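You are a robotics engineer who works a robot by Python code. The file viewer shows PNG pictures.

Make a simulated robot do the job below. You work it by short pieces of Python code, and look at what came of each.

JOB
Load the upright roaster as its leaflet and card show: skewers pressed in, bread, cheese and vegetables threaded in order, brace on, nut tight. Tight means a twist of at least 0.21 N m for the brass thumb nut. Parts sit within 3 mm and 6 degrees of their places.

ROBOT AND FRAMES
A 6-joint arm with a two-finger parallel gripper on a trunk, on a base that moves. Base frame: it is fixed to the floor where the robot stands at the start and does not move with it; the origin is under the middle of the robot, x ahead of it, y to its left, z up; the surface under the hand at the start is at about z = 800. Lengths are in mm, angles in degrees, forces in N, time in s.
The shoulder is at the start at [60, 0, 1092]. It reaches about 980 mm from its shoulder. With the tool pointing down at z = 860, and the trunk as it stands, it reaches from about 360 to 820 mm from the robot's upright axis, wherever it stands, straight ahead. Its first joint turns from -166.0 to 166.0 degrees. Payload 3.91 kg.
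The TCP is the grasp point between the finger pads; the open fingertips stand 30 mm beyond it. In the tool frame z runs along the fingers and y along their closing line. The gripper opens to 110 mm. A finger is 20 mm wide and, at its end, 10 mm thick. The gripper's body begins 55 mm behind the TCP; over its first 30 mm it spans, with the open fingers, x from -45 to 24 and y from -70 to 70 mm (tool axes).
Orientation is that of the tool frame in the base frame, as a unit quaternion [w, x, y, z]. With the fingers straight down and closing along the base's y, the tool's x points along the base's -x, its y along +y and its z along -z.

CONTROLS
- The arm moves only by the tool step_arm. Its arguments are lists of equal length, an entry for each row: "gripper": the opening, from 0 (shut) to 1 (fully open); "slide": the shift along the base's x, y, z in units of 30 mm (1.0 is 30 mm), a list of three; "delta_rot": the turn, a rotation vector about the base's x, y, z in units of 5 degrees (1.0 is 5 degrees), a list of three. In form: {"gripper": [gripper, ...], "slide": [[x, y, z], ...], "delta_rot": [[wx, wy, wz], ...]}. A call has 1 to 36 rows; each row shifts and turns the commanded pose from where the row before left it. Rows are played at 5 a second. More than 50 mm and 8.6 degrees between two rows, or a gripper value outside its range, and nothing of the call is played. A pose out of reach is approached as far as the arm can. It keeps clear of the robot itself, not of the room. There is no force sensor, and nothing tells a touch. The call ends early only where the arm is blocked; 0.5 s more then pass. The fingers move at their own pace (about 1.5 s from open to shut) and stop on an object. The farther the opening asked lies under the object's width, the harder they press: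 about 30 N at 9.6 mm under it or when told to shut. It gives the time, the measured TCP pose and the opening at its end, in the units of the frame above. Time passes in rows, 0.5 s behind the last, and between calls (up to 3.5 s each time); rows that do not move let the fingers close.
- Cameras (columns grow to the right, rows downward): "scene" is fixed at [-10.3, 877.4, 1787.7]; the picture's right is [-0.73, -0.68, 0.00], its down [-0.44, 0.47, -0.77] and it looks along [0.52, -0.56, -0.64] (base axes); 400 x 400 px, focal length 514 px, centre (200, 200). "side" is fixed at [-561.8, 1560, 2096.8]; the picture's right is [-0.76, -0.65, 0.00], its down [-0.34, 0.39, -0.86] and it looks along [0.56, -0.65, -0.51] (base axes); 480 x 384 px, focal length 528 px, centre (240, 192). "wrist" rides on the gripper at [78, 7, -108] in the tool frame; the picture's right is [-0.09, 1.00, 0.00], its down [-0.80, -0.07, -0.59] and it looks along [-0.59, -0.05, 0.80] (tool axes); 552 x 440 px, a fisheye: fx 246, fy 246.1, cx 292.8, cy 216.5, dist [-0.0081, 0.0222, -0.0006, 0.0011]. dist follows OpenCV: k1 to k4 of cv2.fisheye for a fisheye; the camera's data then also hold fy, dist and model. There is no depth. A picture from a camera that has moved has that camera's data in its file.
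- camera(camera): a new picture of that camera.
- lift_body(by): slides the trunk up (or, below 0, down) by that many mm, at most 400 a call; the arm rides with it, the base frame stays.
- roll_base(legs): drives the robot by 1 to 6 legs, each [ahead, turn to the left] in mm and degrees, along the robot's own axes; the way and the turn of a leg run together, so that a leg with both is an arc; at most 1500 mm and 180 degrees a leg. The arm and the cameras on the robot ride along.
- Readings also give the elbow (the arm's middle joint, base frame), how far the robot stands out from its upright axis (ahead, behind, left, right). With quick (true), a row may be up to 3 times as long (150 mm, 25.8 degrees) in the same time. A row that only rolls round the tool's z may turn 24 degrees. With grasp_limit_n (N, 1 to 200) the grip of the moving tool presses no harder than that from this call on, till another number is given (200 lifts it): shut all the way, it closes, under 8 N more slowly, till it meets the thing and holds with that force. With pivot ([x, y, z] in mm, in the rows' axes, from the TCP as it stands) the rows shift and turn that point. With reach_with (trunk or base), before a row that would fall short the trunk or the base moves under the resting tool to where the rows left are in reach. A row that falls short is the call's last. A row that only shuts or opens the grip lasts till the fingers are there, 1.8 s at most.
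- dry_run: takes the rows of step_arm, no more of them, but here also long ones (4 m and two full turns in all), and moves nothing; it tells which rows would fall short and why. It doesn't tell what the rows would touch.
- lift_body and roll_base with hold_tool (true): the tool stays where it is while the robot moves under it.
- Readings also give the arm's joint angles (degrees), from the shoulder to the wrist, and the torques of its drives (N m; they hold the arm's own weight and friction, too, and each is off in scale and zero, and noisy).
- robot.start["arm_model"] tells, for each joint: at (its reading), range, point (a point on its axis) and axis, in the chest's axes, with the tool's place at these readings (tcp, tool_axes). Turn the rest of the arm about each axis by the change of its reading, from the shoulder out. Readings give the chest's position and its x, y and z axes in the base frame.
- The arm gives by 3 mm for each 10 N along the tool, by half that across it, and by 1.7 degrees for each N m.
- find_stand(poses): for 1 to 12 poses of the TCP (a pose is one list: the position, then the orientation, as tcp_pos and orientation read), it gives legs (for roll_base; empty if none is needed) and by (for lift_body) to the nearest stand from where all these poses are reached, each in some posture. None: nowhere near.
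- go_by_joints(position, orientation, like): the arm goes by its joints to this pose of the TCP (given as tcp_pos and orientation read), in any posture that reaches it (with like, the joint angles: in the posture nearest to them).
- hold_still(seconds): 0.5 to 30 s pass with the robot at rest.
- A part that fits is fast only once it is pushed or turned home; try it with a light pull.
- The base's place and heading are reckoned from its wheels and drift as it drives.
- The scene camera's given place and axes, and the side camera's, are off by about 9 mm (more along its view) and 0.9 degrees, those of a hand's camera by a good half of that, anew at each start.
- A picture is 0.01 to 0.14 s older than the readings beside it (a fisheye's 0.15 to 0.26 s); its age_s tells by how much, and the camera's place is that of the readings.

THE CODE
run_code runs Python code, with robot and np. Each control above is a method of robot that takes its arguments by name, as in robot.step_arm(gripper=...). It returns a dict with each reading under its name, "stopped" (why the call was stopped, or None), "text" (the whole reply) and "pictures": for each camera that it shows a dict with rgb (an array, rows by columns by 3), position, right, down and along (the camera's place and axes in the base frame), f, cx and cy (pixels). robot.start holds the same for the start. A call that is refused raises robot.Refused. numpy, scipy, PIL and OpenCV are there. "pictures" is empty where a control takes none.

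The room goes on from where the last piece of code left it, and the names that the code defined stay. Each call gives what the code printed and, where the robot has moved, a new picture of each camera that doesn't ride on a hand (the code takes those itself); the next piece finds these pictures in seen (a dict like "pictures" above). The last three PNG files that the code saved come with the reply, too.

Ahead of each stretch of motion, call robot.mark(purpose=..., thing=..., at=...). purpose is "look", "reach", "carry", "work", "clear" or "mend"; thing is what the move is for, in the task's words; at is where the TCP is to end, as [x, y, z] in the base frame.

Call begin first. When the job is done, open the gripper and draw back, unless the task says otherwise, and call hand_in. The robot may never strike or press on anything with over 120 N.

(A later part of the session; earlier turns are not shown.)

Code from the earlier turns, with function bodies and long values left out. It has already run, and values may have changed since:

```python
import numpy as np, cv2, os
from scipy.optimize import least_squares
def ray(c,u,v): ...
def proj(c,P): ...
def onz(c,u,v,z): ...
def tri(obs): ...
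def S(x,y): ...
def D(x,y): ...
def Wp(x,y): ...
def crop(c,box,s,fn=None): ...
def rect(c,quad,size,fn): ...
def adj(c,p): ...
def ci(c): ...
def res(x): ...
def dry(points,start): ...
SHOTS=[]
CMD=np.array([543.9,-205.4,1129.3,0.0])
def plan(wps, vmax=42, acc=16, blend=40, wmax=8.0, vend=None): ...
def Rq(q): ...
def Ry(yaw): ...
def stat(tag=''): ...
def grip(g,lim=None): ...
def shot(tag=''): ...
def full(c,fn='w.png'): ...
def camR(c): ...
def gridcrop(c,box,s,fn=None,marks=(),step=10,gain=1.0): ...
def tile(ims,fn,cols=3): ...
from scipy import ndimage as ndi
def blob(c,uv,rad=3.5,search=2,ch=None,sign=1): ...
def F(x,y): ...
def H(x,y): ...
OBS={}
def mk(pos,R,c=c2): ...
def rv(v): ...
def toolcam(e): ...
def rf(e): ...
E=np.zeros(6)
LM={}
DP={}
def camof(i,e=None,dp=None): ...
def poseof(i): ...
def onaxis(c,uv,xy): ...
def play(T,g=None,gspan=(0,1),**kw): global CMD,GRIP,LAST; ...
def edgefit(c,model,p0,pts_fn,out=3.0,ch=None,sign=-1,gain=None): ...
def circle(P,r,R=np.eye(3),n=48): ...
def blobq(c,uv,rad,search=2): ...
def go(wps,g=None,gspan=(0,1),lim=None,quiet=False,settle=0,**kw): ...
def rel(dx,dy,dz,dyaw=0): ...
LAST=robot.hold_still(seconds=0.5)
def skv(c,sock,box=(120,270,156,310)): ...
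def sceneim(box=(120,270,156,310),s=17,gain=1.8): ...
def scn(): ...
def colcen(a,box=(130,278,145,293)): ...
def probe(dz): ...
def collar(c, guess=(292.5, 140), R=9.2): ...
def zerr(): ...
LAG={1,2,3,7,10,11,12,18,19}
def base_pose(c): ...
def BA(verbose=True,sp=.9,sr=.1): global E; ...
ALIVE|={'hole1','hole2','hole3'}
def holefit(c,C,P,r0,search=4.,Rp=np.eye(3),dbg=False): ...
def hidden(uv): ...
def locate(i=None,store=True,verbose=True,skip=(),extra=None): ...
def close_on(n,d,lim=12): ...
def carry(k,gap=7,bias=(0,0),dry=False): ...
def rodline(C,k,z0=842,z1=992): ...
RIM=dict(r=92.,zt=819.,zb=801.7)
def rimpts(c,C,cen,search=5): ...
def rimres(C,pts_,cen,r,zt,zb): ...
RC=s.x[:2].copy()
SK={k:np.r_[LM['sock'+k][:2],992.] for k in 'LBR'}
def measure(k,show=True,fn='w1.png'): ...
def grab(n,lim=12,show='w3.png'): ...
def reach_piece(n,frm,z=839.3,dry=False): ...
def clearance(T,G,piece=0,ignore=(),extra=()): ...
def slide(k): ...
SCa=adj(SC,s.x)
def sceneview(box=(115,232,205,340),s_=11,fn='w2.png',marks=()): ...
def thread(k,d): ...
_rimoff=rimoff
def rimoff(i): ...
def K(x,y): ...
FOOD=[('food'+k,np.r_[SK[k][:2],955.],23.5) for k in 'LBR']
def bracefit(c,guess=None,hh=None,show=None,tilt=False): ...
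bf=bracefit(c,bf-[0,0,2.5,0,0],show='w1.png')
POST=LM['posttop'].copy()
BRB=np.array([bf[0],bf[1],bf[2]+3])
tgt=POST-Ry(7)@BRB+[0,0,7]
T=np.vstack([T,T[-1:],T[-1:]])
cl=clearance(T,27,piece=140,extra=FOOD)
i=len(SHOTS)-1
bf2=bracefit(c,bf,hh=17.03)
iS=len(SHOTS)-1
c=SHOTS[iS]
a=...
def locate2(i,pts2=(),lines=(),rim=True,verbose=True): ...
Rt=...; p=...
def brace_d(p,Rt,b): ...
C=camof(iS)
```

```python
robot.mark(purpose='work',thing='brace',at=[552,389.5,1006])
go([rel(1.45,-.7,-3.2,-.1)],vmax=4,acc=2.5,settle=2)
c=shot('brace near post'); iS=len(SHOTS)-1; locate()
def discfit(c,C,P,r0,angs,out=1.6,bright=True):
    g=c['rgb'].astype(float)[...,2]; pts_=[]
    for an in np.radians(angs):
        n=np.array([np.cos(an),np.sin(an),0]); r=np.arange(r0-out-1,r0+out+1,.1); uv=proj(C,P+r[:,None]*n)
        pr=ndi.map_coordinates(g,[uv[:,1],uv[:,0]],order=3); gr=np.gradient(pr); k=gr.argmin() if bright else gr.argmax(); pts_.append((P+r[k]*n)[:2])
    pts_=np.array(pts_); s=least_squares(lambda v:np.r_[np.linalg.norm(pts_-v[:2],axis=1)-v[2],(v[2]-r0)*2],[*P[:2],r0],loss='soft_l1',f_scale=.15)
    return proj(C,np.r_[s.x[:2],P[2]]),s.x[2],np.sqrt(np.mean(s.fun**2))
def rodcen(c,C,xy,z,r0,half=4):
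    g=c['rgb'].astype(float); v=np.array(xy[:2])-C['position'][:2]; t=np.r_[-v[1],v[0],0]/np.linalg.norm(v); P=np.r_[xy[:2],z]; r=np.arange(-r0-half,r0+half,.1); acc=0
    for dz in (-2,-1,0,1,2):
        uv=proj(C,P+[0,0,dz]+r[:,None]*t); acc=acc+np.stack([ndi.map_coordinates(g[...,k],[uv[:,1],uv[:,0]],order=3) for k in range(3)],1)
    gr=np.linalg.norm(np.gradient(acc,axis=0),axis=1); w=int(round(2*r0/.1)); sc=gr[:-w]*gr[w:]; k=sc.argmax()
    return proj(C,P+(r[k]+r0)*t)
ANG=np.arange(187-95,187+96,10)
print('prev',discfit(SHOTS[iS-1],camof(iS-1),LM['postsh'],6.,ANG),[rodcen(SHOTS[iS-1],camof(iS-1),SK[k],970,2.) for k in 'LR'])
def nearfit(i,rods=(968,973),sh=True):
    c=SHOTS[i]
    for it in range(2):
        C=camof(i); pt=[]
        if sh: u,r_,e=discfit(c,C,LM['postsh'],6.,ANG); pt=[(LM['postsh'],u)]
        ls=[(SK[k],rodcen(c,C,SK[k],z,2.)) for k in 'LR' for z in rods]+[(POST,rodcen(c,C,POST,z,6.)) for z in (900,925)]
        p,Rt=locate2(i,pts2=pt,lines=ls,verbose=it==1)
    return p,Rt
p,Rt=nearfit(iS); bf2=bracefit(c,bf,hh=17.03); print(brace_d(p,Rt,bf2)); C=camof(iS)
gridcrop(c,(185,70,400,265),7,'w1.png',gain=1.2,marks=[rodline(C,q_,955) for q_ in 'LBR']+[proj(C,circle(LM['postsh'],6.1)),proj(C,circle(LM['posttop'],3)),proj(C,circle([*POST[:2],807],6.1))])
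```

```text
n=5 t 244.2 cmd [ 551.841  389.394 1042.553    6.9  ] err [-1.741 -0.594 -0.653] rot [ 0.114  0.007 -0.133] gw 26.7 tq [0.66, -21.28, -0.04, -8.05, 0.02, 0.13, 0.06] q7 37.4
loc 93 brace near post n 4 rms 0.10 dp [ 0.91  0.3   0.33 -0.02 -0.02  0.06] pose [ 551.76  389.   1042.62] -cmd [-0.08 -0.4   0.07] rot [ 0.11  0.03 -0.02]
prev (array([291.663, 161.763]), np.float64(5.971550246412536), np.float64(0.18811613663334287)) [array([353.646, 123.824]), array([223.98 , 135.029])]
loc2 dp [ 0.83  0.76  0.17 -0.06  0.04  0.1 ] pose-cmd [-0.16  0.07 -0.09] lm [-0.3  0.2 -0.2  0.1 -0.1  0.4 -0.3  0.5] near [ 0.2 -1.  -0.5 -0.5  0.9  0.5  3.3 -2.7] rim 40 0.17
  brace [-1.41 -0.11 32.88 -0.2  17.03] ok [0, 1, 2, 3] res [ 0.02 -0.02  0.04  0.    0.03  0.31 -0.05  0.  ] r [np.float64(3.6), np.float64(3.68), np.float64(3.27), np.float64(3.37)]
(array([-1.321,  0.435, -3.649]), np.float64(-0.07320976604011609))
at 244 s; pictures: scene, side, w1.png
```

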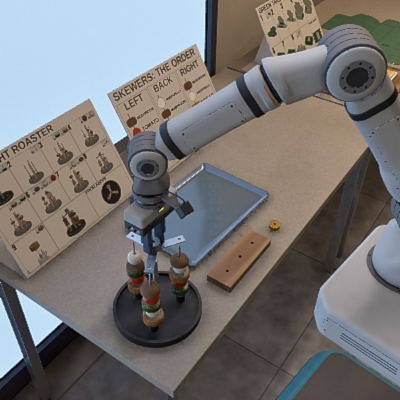

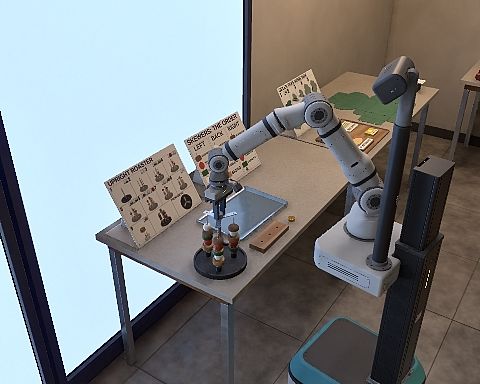

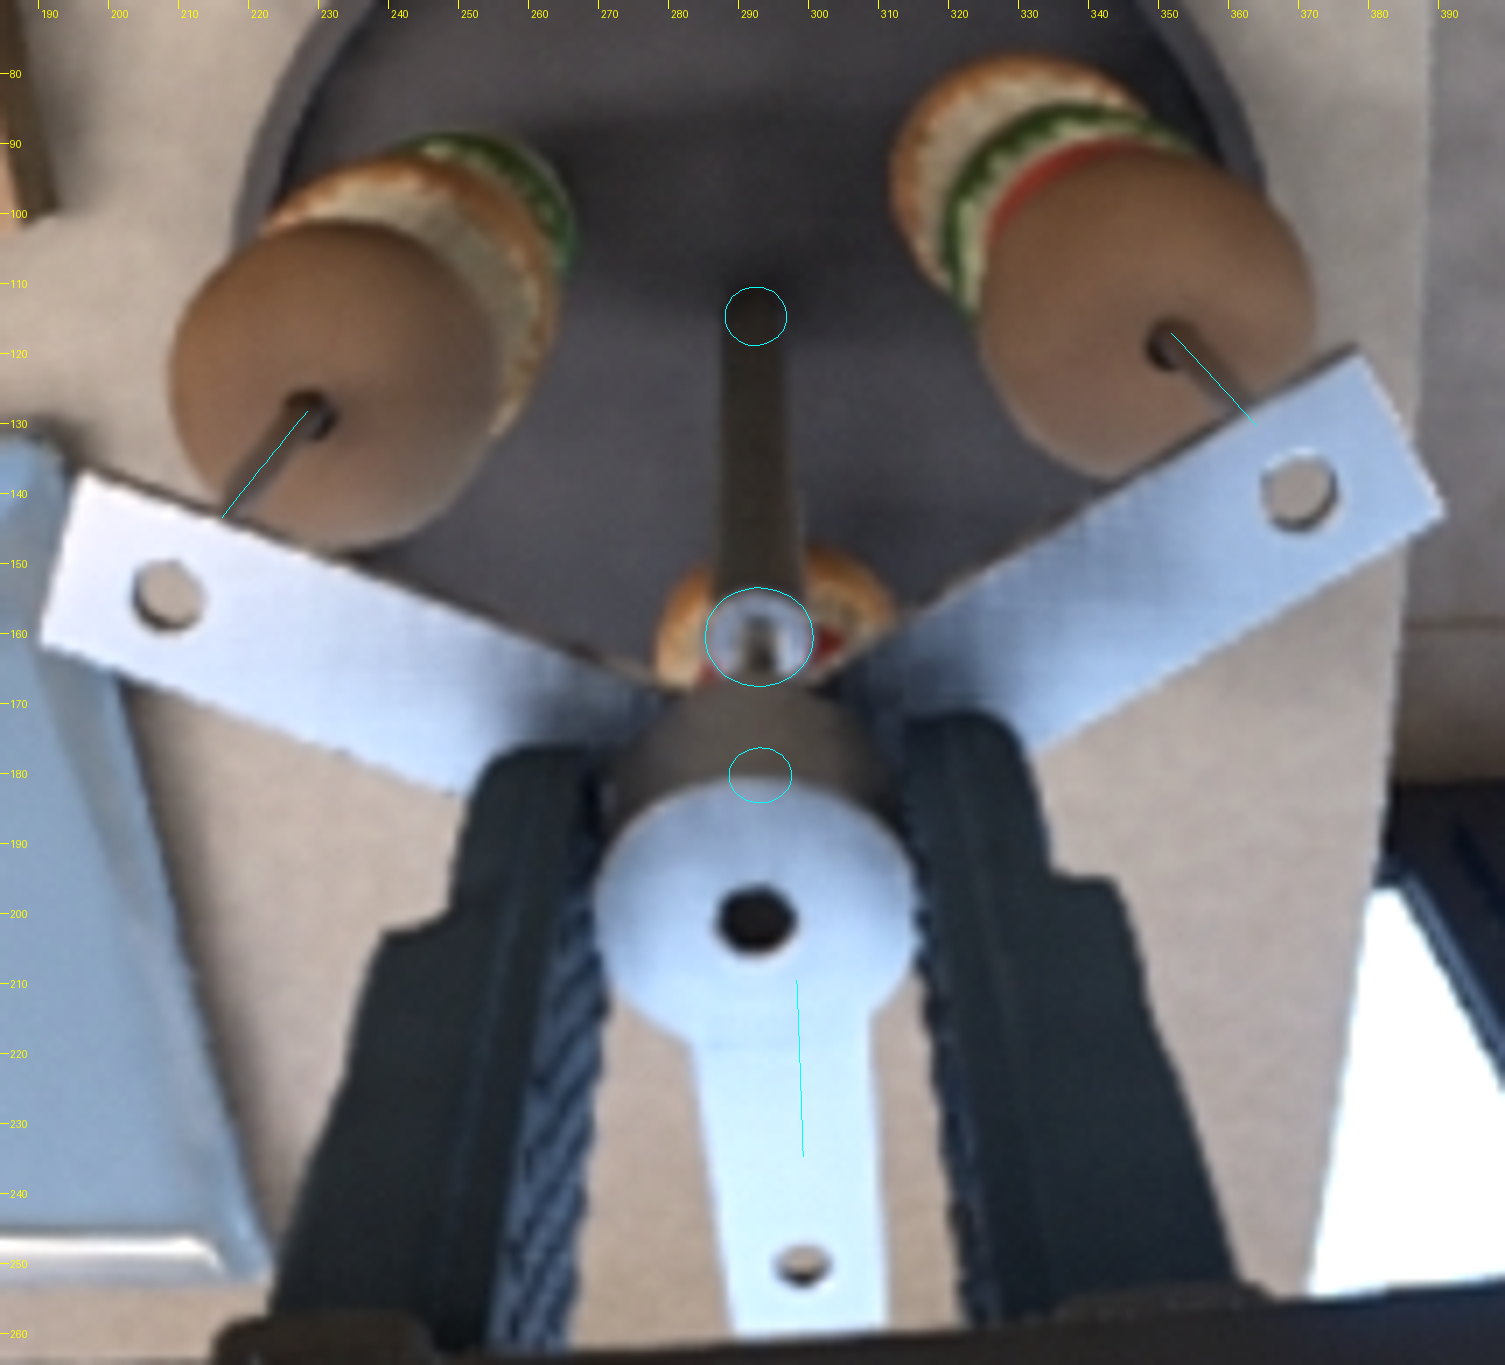

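```python
go([rel(-1.1,.35,-1.0)],vmax=4,acc=2.5,settle=2)
c=shot('brace near post2'); iS=len(SHOTS)-1; locate()
p,Rt=nearfit(iS); bf2=bracefit(c,bf,hh=17.03); d,dy=brace_d(p,Rt,bf2); print(d,dy)
if np.hypot(*d[:2])<.8:
    t0=LAST['joint torques'][1]
    go([rel(d[0]*.5,d[1]*.5,-1),rel(d[0]*.5,d[1]*.5,d[2]-6.5)],vmax=4,acc=2.5,blend=1,settle=1)
    c=shot('brace entered'); bracefit(c,bf,hh=17.03,show='w1.png'); print('dtq',LAST['joint torques'][1]-t0)
```

```text
n=3 t 244.9 cmd [ 550.741  389.744 1041.553    6.9  ] err [ 0.559 -0.044  0.047] rot [ 0.114  0.007 -0.133] gw 26.7 tq [0.98, -21.04, 0.47, -7.96, 0.11, 0.01, 0.07] q7 37.5
loc 94 brace near post2 n 4 rms 0.09 dp [ 0.01 -0.63  0.35 -0.02  0.    0.02] pose [ 551.02  389.68 1041.65] -cmd [ 0.28 -0.06  0.09] rot [ 0.06  0.04 -0.06]
loc2 dp [-0.31 -0.51 -0.35 -0.07  0.03  0.09] pose-cmd [-0.04  0.05 -0.6 ] lm [-0.3  0.2 -0.2  0.7 -0.1  0.1 -0.3  0.2] near [-0.2 -0.8 -0.8  0.4  0.5  0.5  3.  -2.6] rim 38 0.15
  brace [-1.36 -0.09 32.76 -0.17 17.03] ok [0, 1, 2, 3] res [ 0.   -0.03  0.04 -0.01 -0.05  0.39 -0.04  0.02] r [np.float64(3.53), np.float64(3.67), np.float64(3.25), np.float64(3.35)]
[-0.299  0.126 -2.265] -0.03340995034091243
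n=5 t 246.1 cmd [ 550.591  389.807 1032.788    6.9  ] err [-0.691 -0.607 -1.188] rot [ 0.108  0.121 -0.133] gw 26.7 tq [0.57, -21.0, -0.2, -8.04, 0.0, -0.02, 0.07] q7 37.5
  brace [-1.38 -0.1  32.83 -0.23 17.03] ok [0, 1, 2, 3] res [ 0.03 -0.02  0.04  0.01  0.02  0.33 -0.06 -0.01] r [np.float64(3.54), np.float64(3.69), np.float64(3.26), np.float64(3.38)]
dtq 0.03999999999999915
at 246 s; pictures: scene, side, w1.png
```

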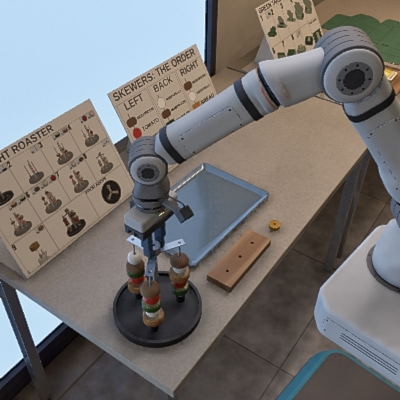

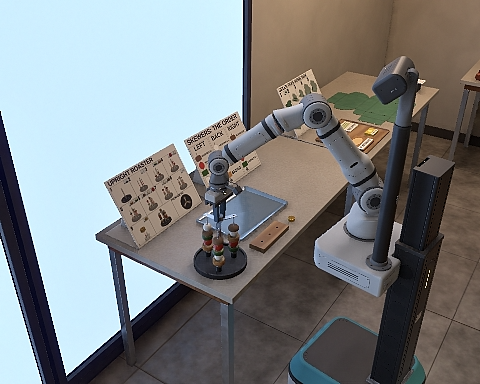

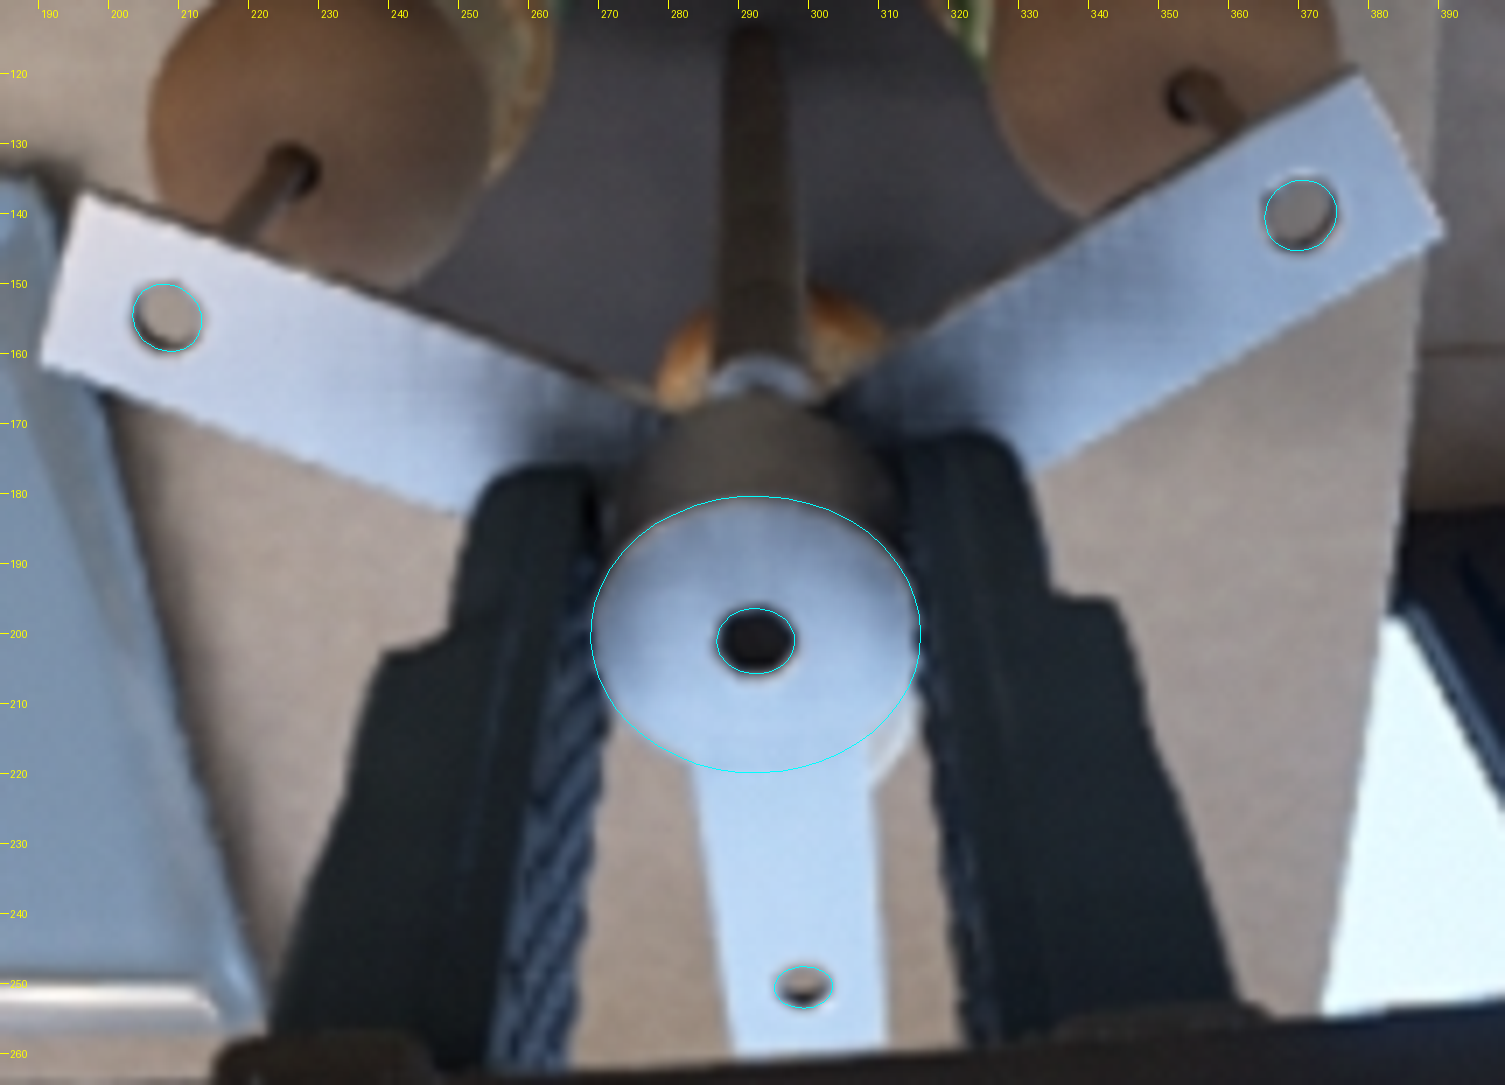

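```python
t0=LAST['joint torques'][1]
go([rel(0,0,-12)],vmax=5,acc=3,settle=1); print('dtq',LAST['joint torques'][1]-t0)
c=shot('brace tips'); TC=toolcam(E)
a=np.radians(bf2[3]+np.array([60,-60,180])); M=np.stack([bf2[0]+58*np.cos(a),bf2[1]+58*np.sin(a),np.full(3,bf2[2])],1)
gridcrop(c,(185,110,400,265),7,'w1.png',gain=1.1,marks=[proj(TC,circle(P,3.4)) for P in M])
```

```text
n=5 t 247.3 cmd [ 550.591  389.807 1020.788    6.9  ] err [ 0.109 -0.907  2.312] rot [ 0.108  0.121 -0.133] gw 26.7 tq [0.35, -21.52, 0.28, -7.84, 0.0, 0.15, 0.11] q7 37.5
dtq -0.5199999999999996
at 247 s; pictures: scene, side, w1.png
```

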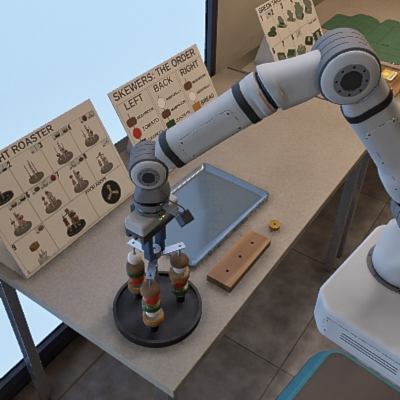

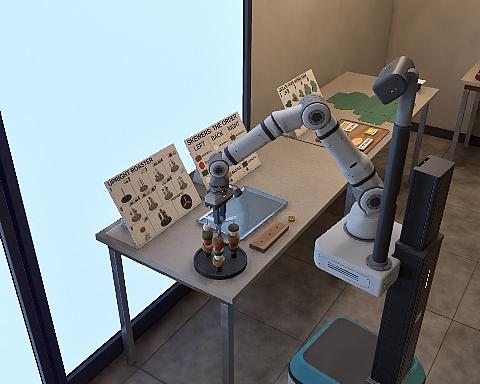

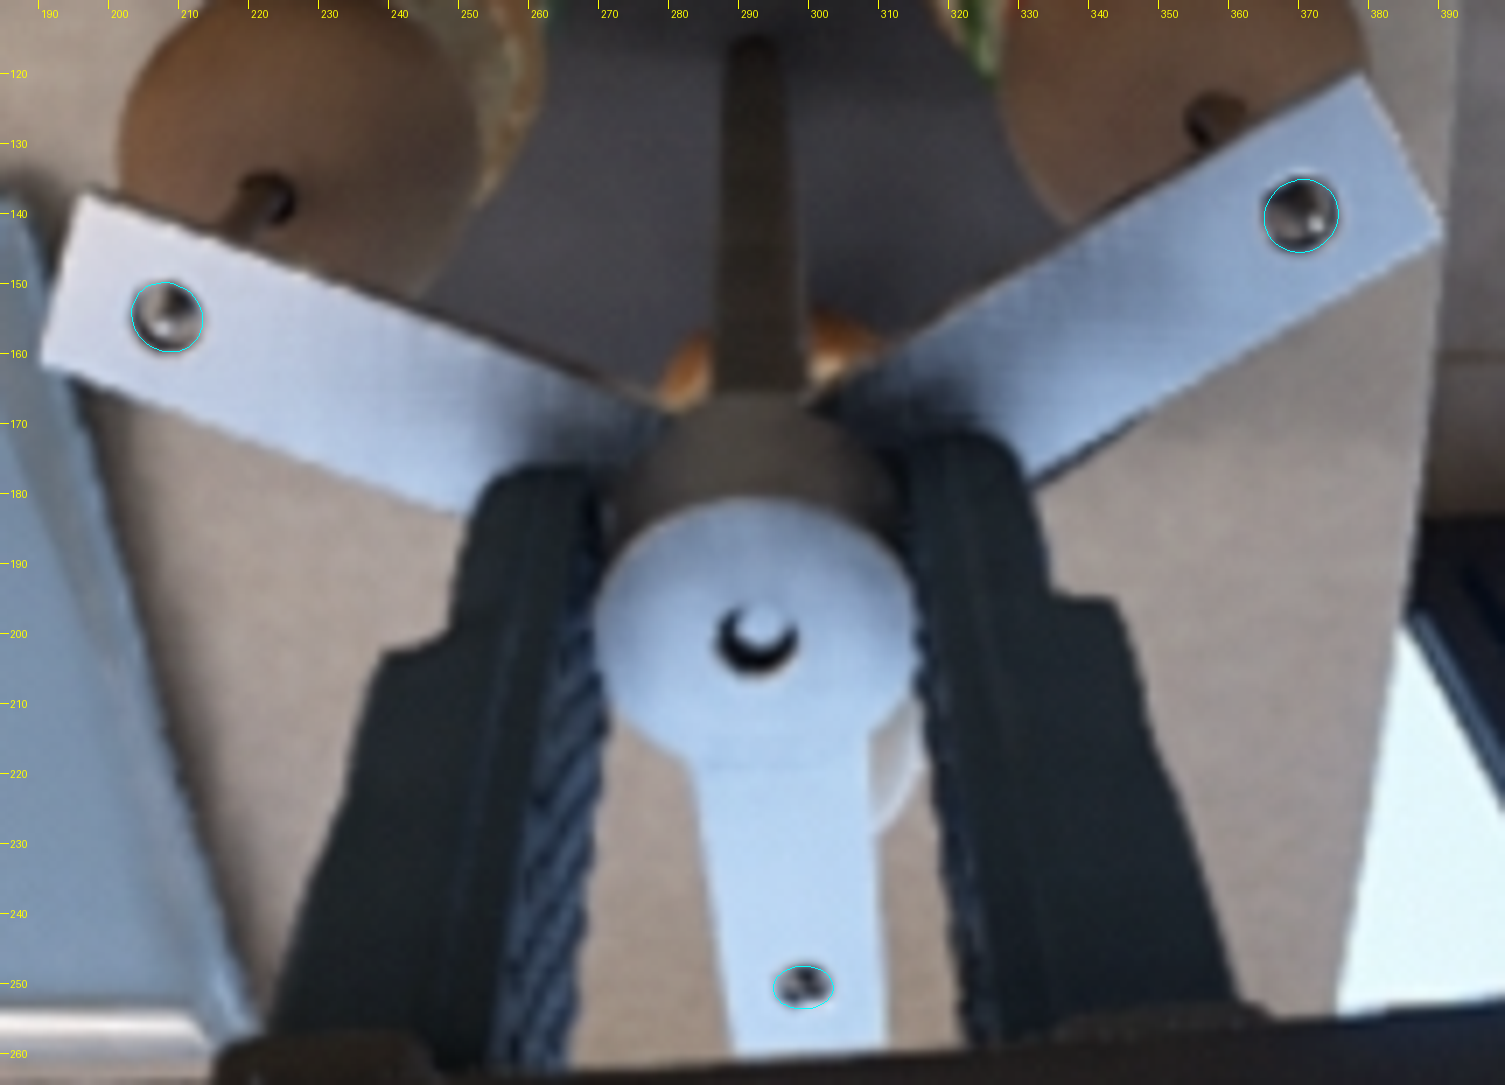

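```python
go([[CMD[0],CMD[1]+.3,1002.5,CMD[3]]],vmax=6,acc=3,settle=2); print('dtq',LAST['joint torques'][1]-t0)
c=shot('brace seated'); iS=len(SHOTS)-1; p,Rt=locate(); C=camof(iS); print('bottom z',p[2]-bf2[2]-3,'shoulder',LM['postsh'][2])
gridcrop(c,(185,110,400,265),7,'w1.png',gain=1.1,marks=[proj(TC,circle(P,3.4)) for P in M]+[proj(C,SK[k]) for k in 'LBR']+[proj(C,circle(POST,2.2))])
```

```text
n=7 t 248.7 cmd [ 550.591  390.107 1002.5      6.9  ] err [-0.191 -1.707  3.4  ] rot [ 0.114  0.007 -0.133] gw 26.7 tq [1.04, -19.14, -0.05, -6.24, 0.02, -0.12, 0.09] q7 37.5
dtq 1.8599999999999994
loc 97 brace seated n 4 rms 0.11 dp [-0.44  0.09 -0.53  0.03  0.01  0.02] pose [ 550.64  389.07 1006.13] -cmd [ 0.05 -1.04  3.63] rot [ 0.09  0.04 -0.05]
bottom z 970.3725335014298 shoulder 969.7304702224742
at 249 s; pictures: scene, side, w1.png
```

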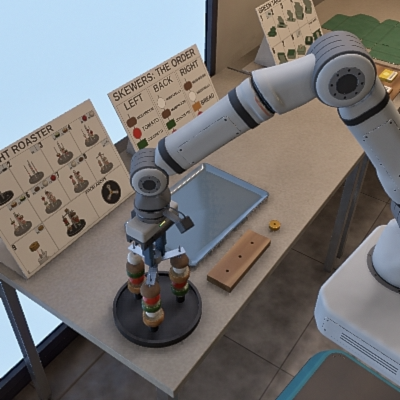

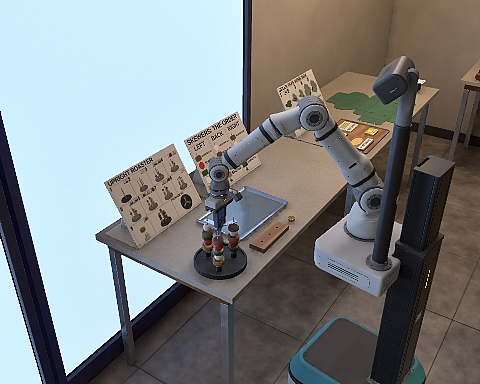

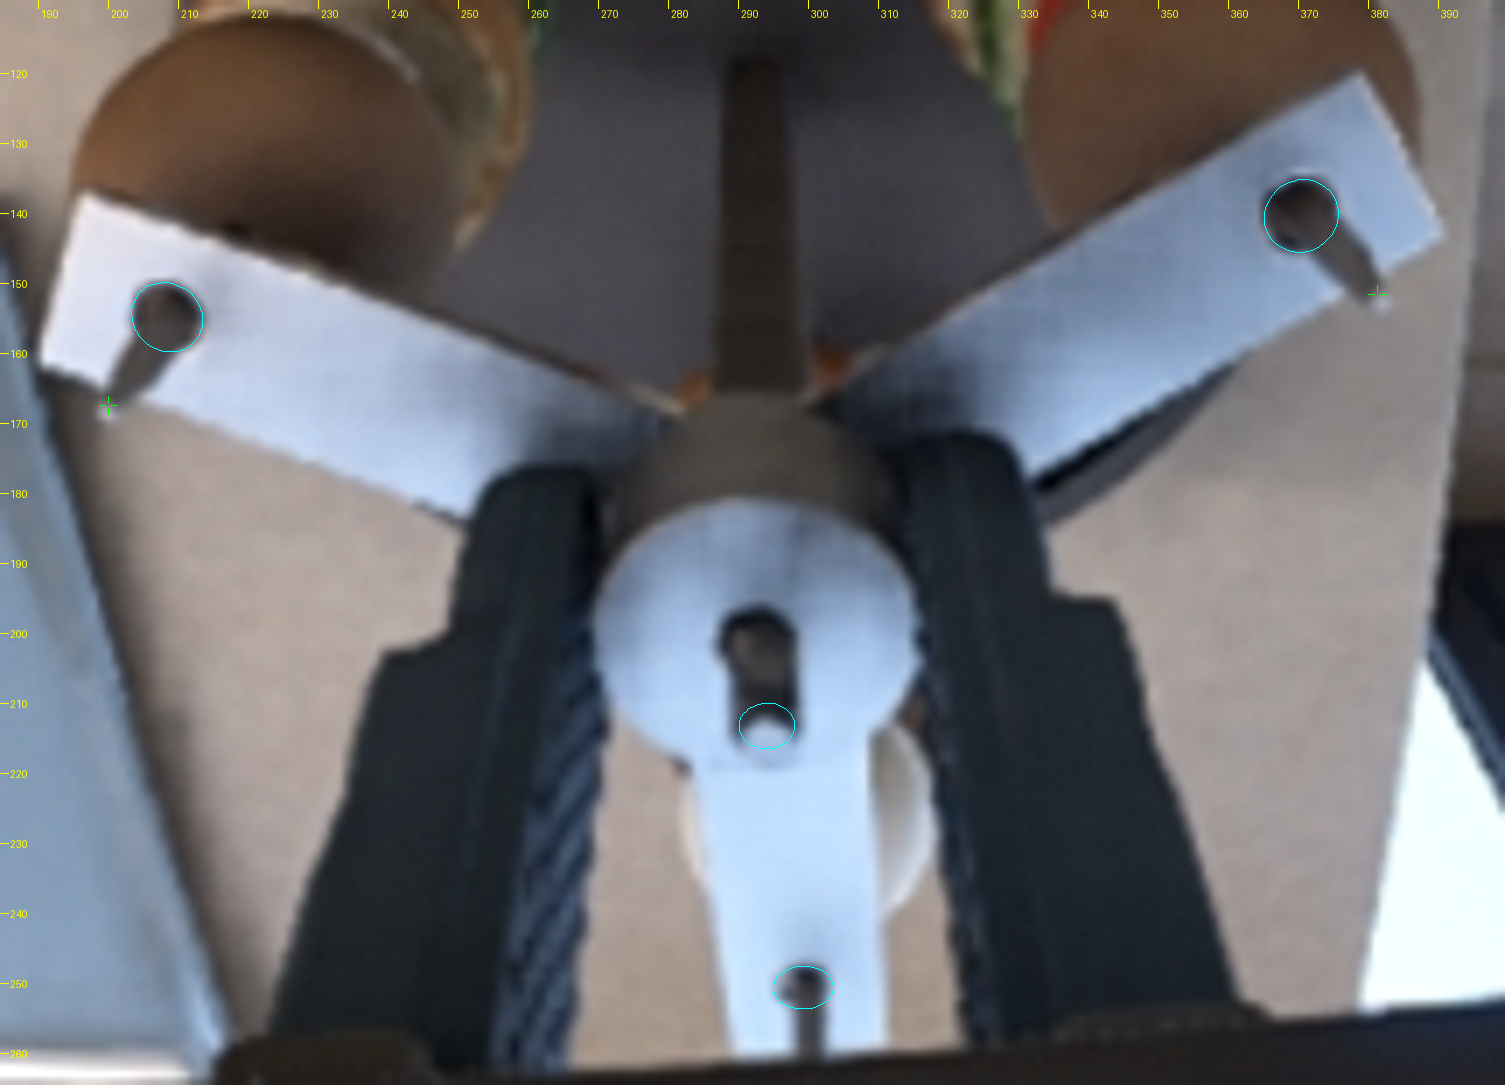

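```python
play(np.vstack([rel(0,0,-3),rel(0,0,-4.5)])); stat('seat')
robot.mark(purpose='clear',thing='brace',at=[551,390,1046])
z0=1005.5; T=np.array([[CMD[0],CMD[1],z0-2,CMD[3]]]+[[CMD[0],CMD[1],z0,CMD[3]]]*3); play(T,[0,0,44,44]); stat()
c=shot('brace released'); LAG.add(len(SHOTS)-1)
NUT=LM['nut'].copy()
T=plan([[*CMD[:2],1050,CMD[3]],[525,200,1046,70],[*NUT[:2],900,150],[*NUT[:2],833,160]],blend=[22,70,40],vmax=42,acc=12,wmax=8.3); T=np.vstack([T,T[-1:],T[-1:]])
ARMS=[('arm'+k,np.r_[SK[k][:2],974.],15) for k in 'LBR']
cl=clearance(T,44,extra=FOOD); print(T.round(0),cl,np.abs(np.diff(T[:,3])).max()); assert cl[0]>5
robot.mark(purpose='reach',thing='brass thumb nut',at=[float(NUT[0]),float(NUT[1]),832.])
play(T); stat()
c=shot('at nut'); iN=len(SHOTS)-1; p,Rt=locate(); C=camof(iN); full(c,'w1.png'); print([k[1] for k in OBS if k[0]==iN],Rt.T@(NUT-p))
gridcrop(c,(235,140,350,245),9,'w2.png',gain=1.1,marks=[proj(C,circle(NUT,3.1)),proj(C,circle(NUT,15.5)),proj(C,circle(NUT-[0,0,14],15.5))])
sceneview(fn='w3.png')
```

```text
seat t 249.2 cmd [550.591 390.107 998.      6.9  ] err [-0.291 -1.807  7.9  ] rot [ 0.243 -0.215 -0.019] gw 26.7 tq [1.09, -14.29, -0.04, -3.83, -0.04, -0.12, 0.08] q7 37.6
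 t 250.5 cmd [ 550.591  390.107 1005.5      6.9  ] err [ 0.709 -1.507  0.2  ] rot [ 0.108  0.121 -0.019] gw 43.7 tq [0.46, -20.5, 0.3, -7.1, 0.02, 0.1, 0.1] q7 37.5
[[ 551.  390. 1014.    7.]
 [ 551.  390. 1034.    7.]
 [ 549.  375. 1050.   12.]
 [ 545.  350. 1049.   20.]
 [ 542.  326. 1049.   28.]
 [ 539.  301. 1048.   36.]
 [ 535.  277. 1048.   44.]
 [ 532.  252. 1047.   53.]
 [ 529.  228. 1046.   61.]
 [ 526.  204. 1041.   69.]
 [ 524.  181. 1032.   77.]
 [ 523.  158. 1018.   85.]
 [ 522.  135. 1004.   93.]
 [ 520.  112.  989.  101.]
 [ 519.   90.  974.  109.]
 [ 518.   67.  959.  118.]
 [ 517.   44.  944.  126.]
 [ 515.   22.  930.  134.]
 [ 514.   -1.  915.  142.]
 [ 513.  -19.  892.  150.]
 [ 513.  -24.  861.  156.]
 [ 513.  -24.  841.  159.]
 [ 513.  -24.  833.  160.]
 [ 513.  -24.  833.  160.]
 [ 513.  -24.  833.  160.]] (12.3, 'post', 'fing', array([ 550.,  384., 1040.,    9.])) 8.119043528744072
 t 255.8 cmd [512.955 -23.593 833.    160.   ] err [-0.255 -3.007  0.4  ] rot [0.04  0.226 0.077] gw 43.7 tq [0.68, -16.54, 0.01, -2.13, -0.05, -0.06, 0.19] q7 -164.3
loc 99 at nut n 3 rms 0.32 dp [ 0.46 -0.55  0.43  0.03  0.    0.09] pose [513.64 -27.02 834.23] -cmd [ 0.69 -3.43  1.23] rot [0.08 0.18 0.15]
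['hole3', 'nut', 'hole1'] [-1.736 -2.985 20.704]
at 256 s; pictures: scene, side, w1.png, w2.png, w3.png
```

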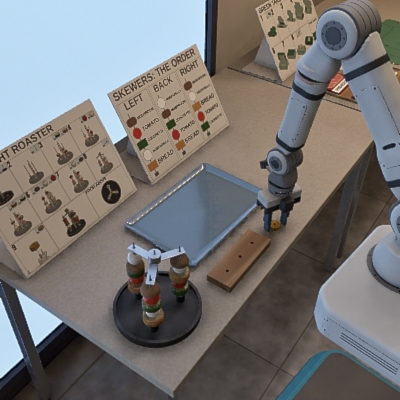

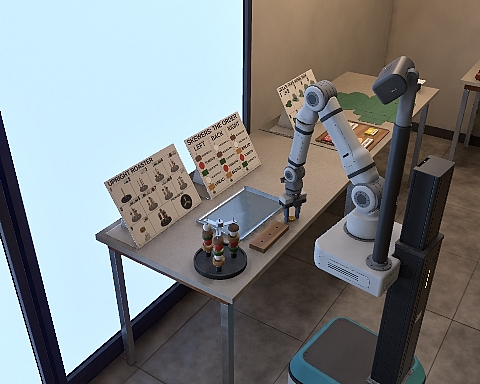

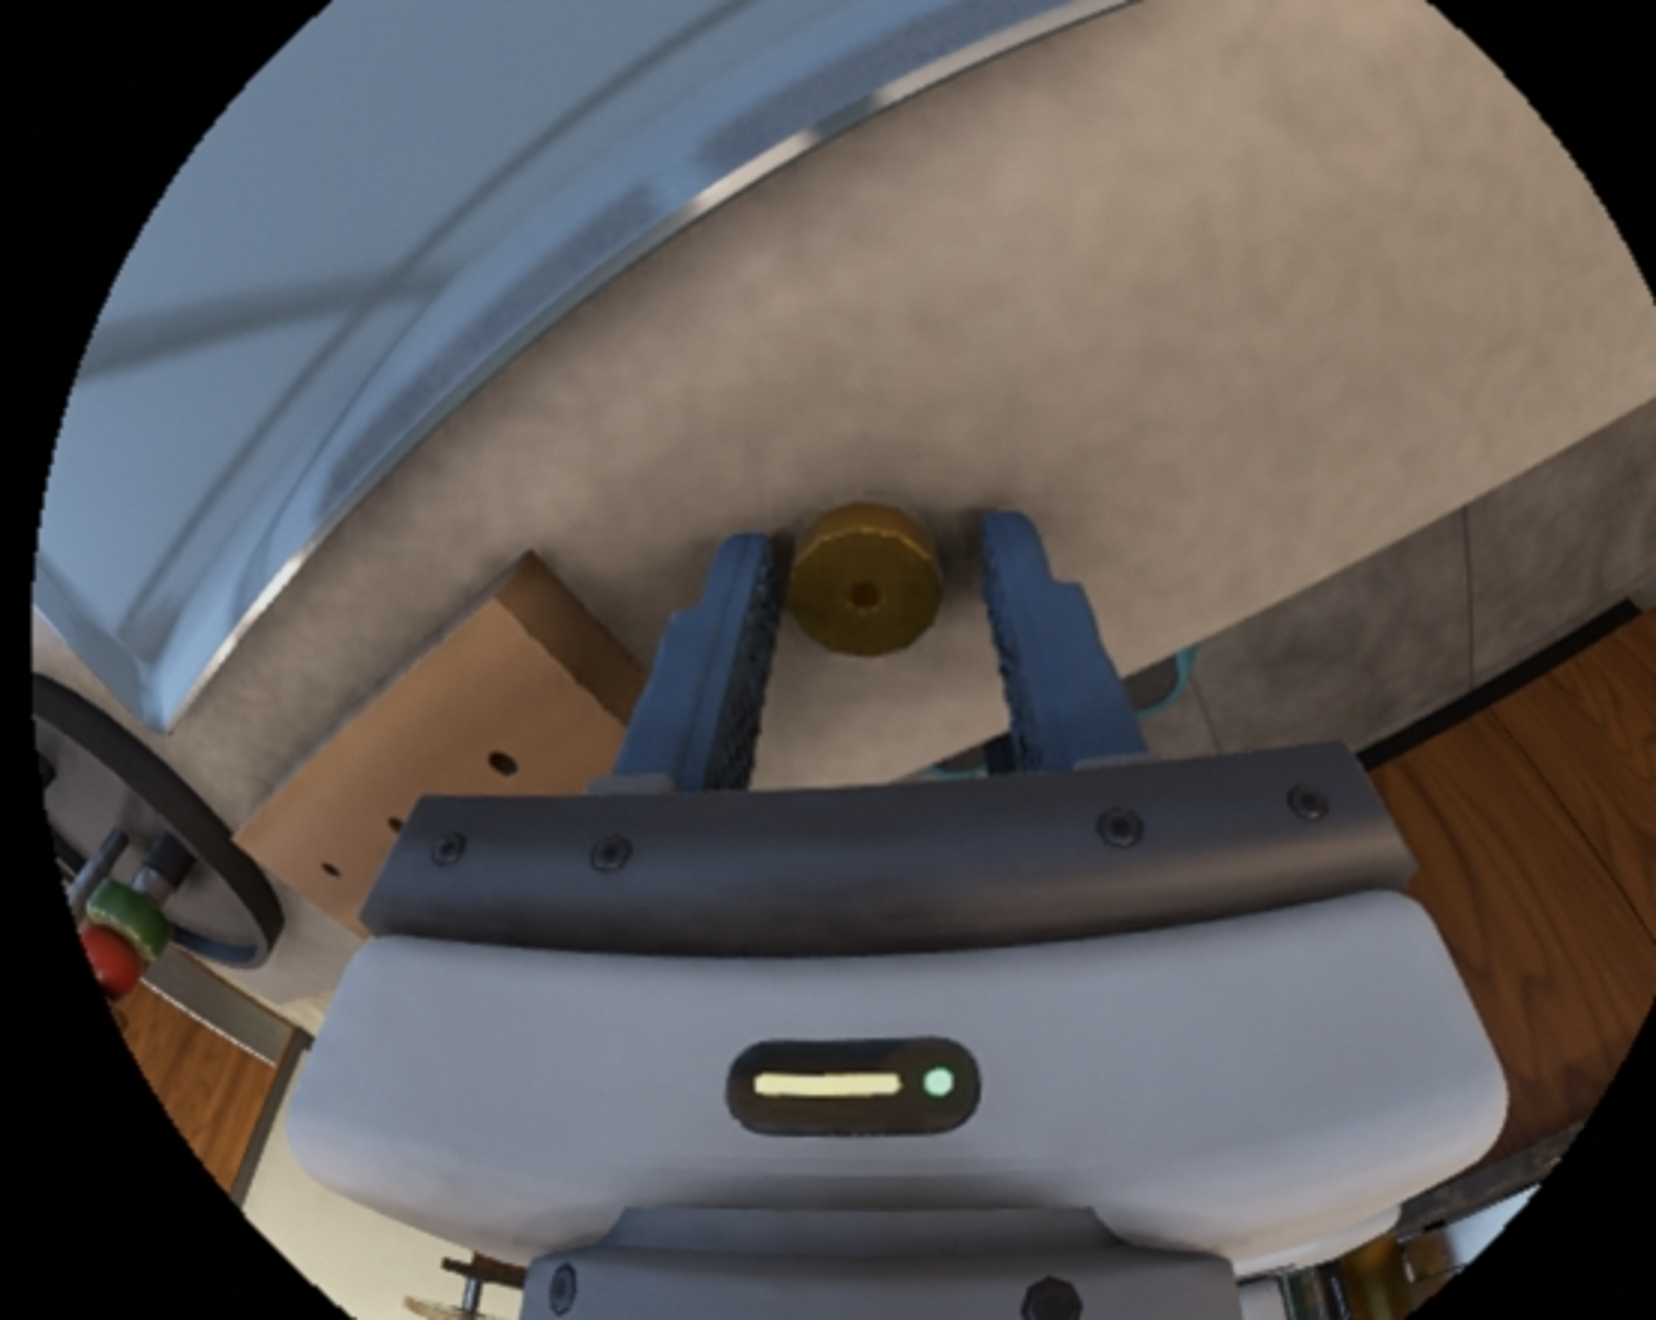

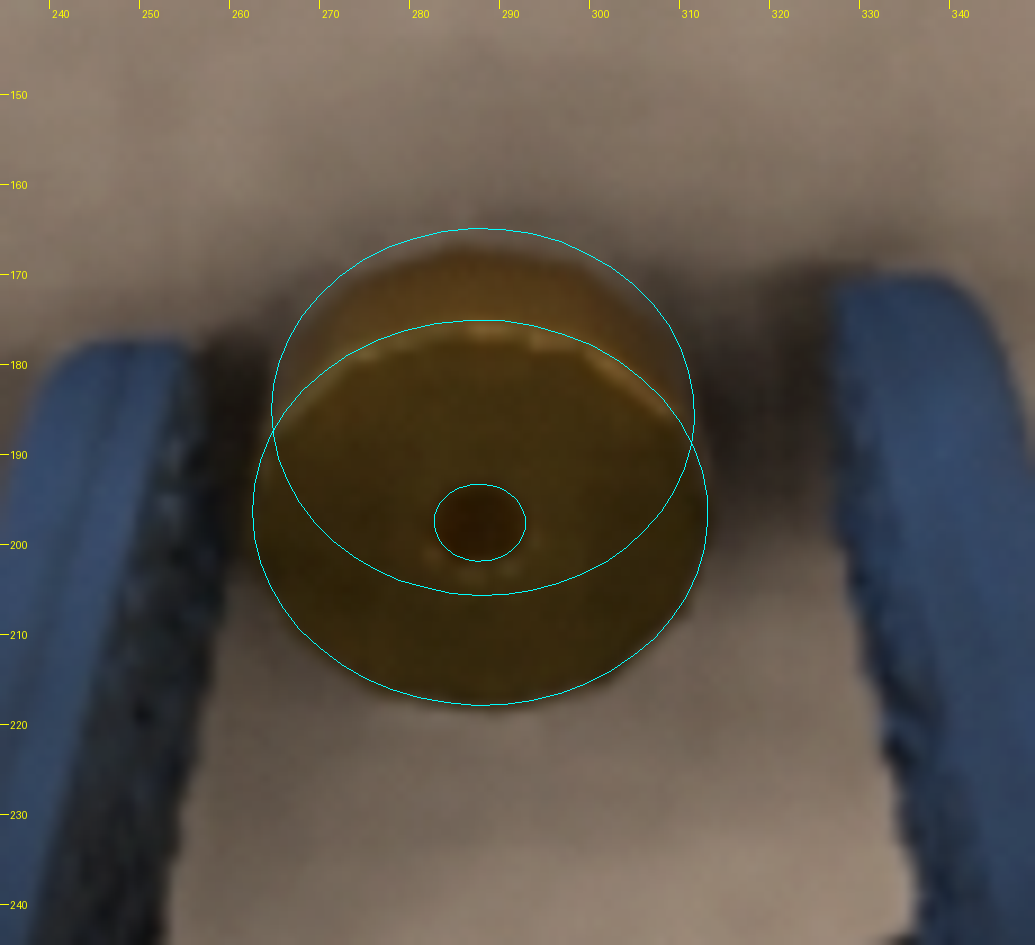

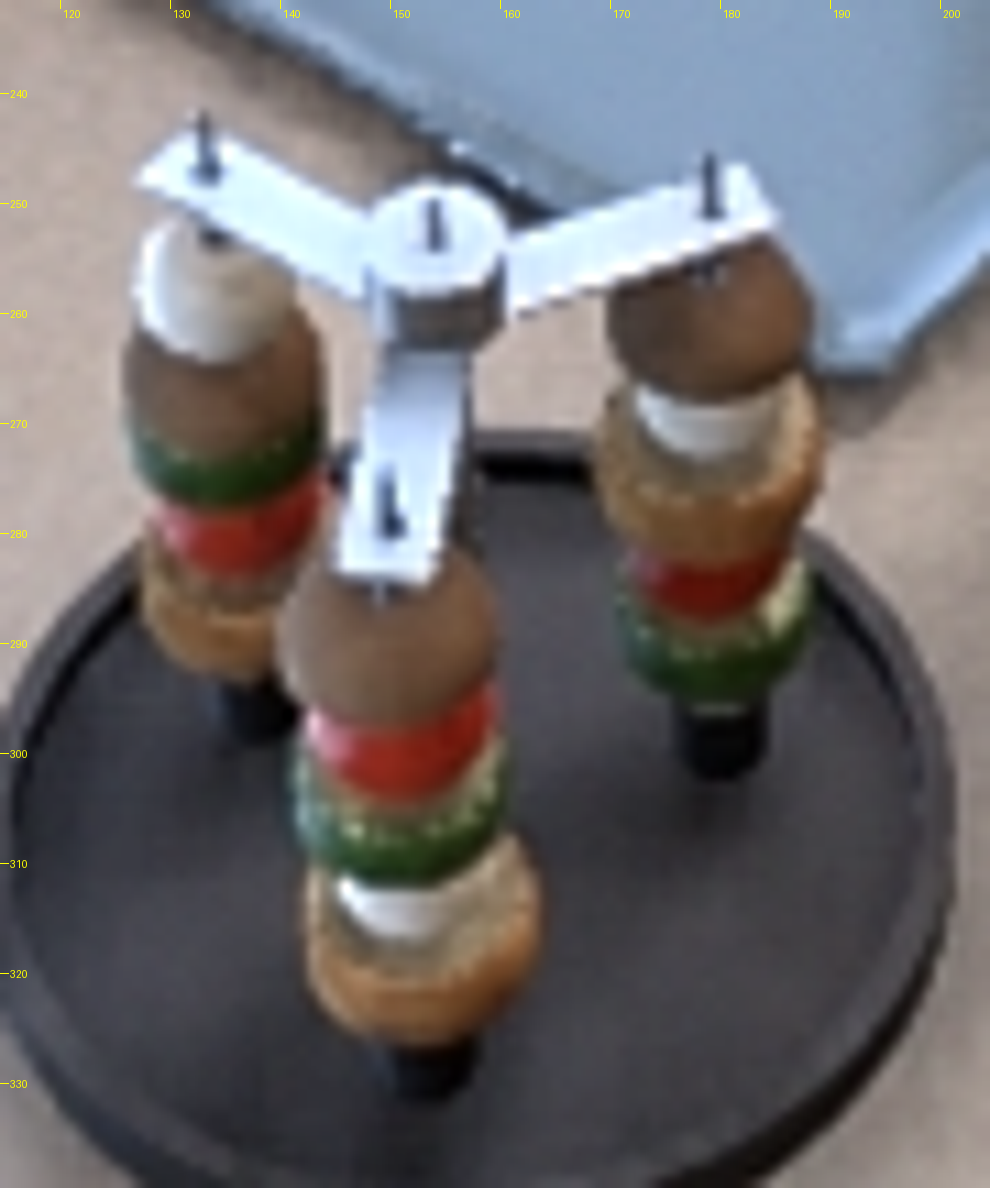

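```python
def nutfit(c,guess,show=None,R0=15.6,h=12.):
    # 12-gon: far half of top outline and near half of bottom outline, in the tool frame
    TC=toolcam(E); rgb=c['rgb'].astype(float); g=(rgb[...,0]-rgb[...,2])/(rgb.sum(2)+30); g=ndi.gaussian_filter(g,.4); lum=rgb[...,2]
    obs=[]
    for an in np.radians(np.r_[np.arange(115,246,3),np.arange(-50,51,3)]):
        near=np.cos(an)>0; n=np.array([np.cos(an),np.sin(an),0]); P=np.array([guess[0],guess[1],guess[2]+(h if near else 0)]); r=np.arange(R0-3,R0+3,.1); uv=proj(TC,P+r[:,None]*n)
        pr=ndi.map_coordinates(lum,[uv[:,1],uv[:,0]],order=3); k=np.gradient(pr).argmax()
        if 2<k<len(r)-3: obs.append((near,uv[k]))
    hf=holefit(c,TC,np.array(guess[:3]),3.1,search=4)
    def f(v):
        o=[]
        for near,uv in obs:
            q_=onz(TC,*uv,guess[2]+(v[4] if near else 0))[:2]-v[:2]; a=(np.degrees(np.arctan2(q_[1],q_[0]))-v[2]+15)%30-15
            o.append(np.hypot(*q_)*np.cos(np.radians(a))-v[3])
        if hf is not None: o+=list((v[:2]-hf[1][:2])*3)
        return np.r_[o,(v[4]-h)*.3]
    s=min((least_squares(f,[guess[0],guess[1],ph,15.2,h],loss='cauchy',f_scale=.2) for ph in (-10,0,10)),key=lambda s:s.cost); v=s.x; v[2]=(v[2]+15)%30-15
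    print('  nut',v.round(2),'med',np.median(np.abs(s.fun)).round(2),len(obs),'hole',None if hf is None else (hf[1].round(2),round(hf[2],2)))
    if show:
        a=np.radians(v[2]+15+np.arange(13)*30); Rv=v[3]/np.cos(np.radians(15))
        gridcrop(c,(245,145,340,240),11,show,gain=1.8,marks=[proj(TC,np.stack([v[0]+Rv*np.cos(a),v[1]+Rv*np.sin(a),np.full(13,guess[2]+z)],1)) for z in (0,v[4])])
    return v
v=nutfit(SHOTS[iN],[-1.74,-2.99,20.7],show='w1.png')
```

```text
nut [ -2.    -3.1  -13.8   15.53  11.05] med 0.09 78 hole (array([-1.75, -3.03, 20.7 ]), np.float64(2.91))
at 256 s; pictures: w1.png
```

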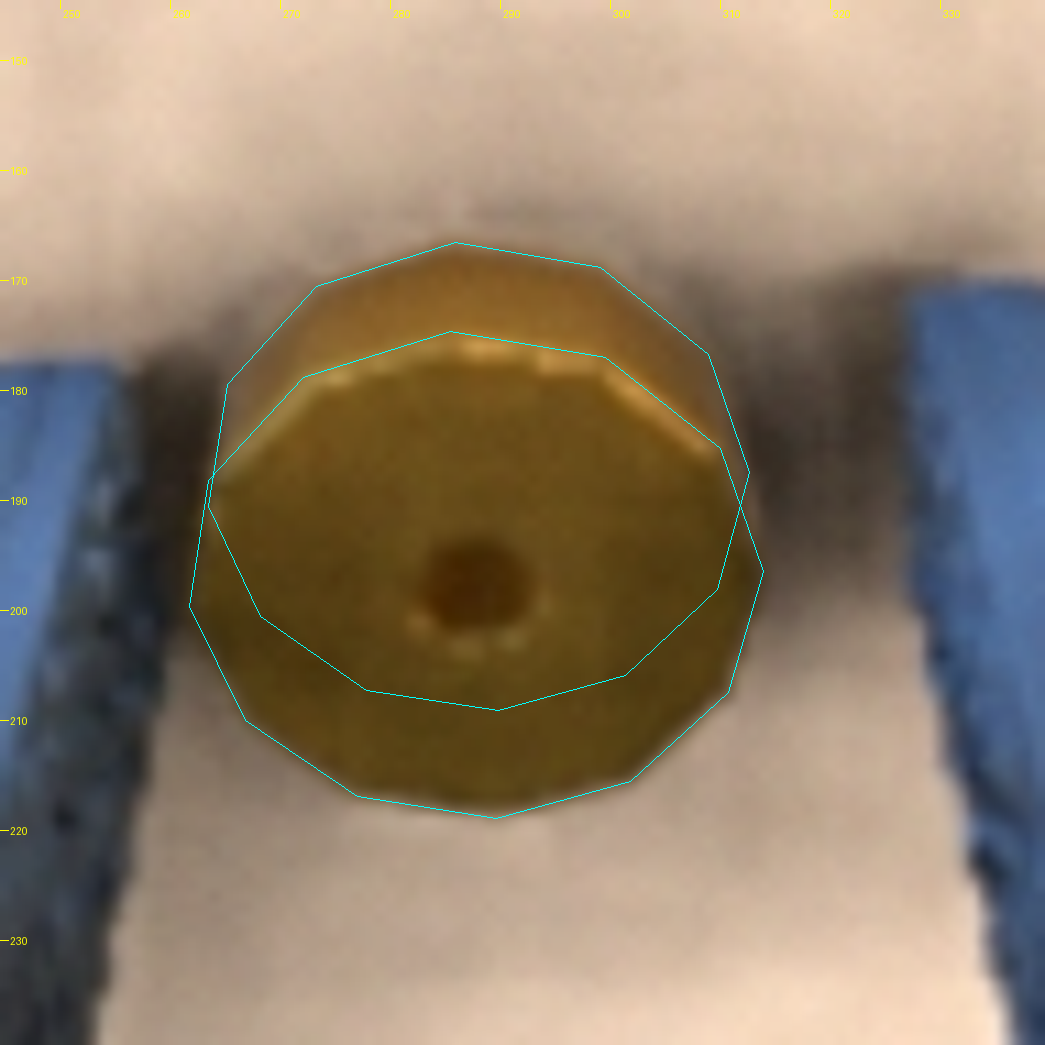

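```python
dv=Ry(160)@np.array([-1.95,-3.1,0])
go([rel(dv[0],dv[1],-.7,-16.2)],vmax=42,acc=14,settle=2)
c=shot('at nut2'); iN=len(SHOTS)-1; p,Rt=locate(); g=Rt.T@(NUT-p); print(g); v=nutfit(c,g,show='w1.png')
if np.hypot(*v[:2])<1.6:
    dv=Ry(CMD[3])@np.array([v[0],v[1],0])*(np.hypot(*v[:2])>.45)
    play(np.vstack([rel(dv[0],dv[1],0)]*5),[0]*5,grasp_limit_n=15); stat('closed')
    c=shot('nut held'); iN=len(SHOTS)-1; ALIVE.discard('nut'); p,Rt=locate(); g=Rt.T@(NUT-p); print(g); v=nutfit(c,g,show='w2.png')
```

```text
n=7 t 257.2 cmd [512.183 -20.013 832.3   143.8  ] err [-0.483 -0.787  1.9  ] rot [0.145 0.073 0.309] gw 43.7 tq [0.86, -17.1, -0.12, -1.91, 0.07, 0.02, 0.03] q7 -148.1
loc 100 at nut2 n 1 rms 0.04 dp [ 0.4  -1.08 -0.62 -0.   -0.    0.  ] pose [513.02 -21.97 832.95] -cmd [ 0.84 -1.96  0.65] rot [0.18 0.07 0.31]
[ 0.947  1.386 19.414]
  nut [ 0.46  1.44 -0.61 15.38 11.99] med 0.1 78 hole (array([ 0.92,  1.37, 19.41]), np.float64(3.02))
closed t 258.4 cmd [511.709 -21.448 832.3   143.8  ] err [-0.309 -0.352 -0.7  ] rot [-0.325 -0.256  0.2  ] gw 31.3 tq [0.33, -17.13, -0.09, -2.01, -0.03, -0.01, 0.13] q7 -145.3
no landmarks
[ 1.706  0.074 18.664]
  nut [ 0.39 -0.21  0.56 15.5  11.99] med 0.08 78 hole (array([ 0.76, -0.23, 18.66]), np.float64(2.96))
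at 258 s; pictures: scene, side, w1.png, w2.png
```

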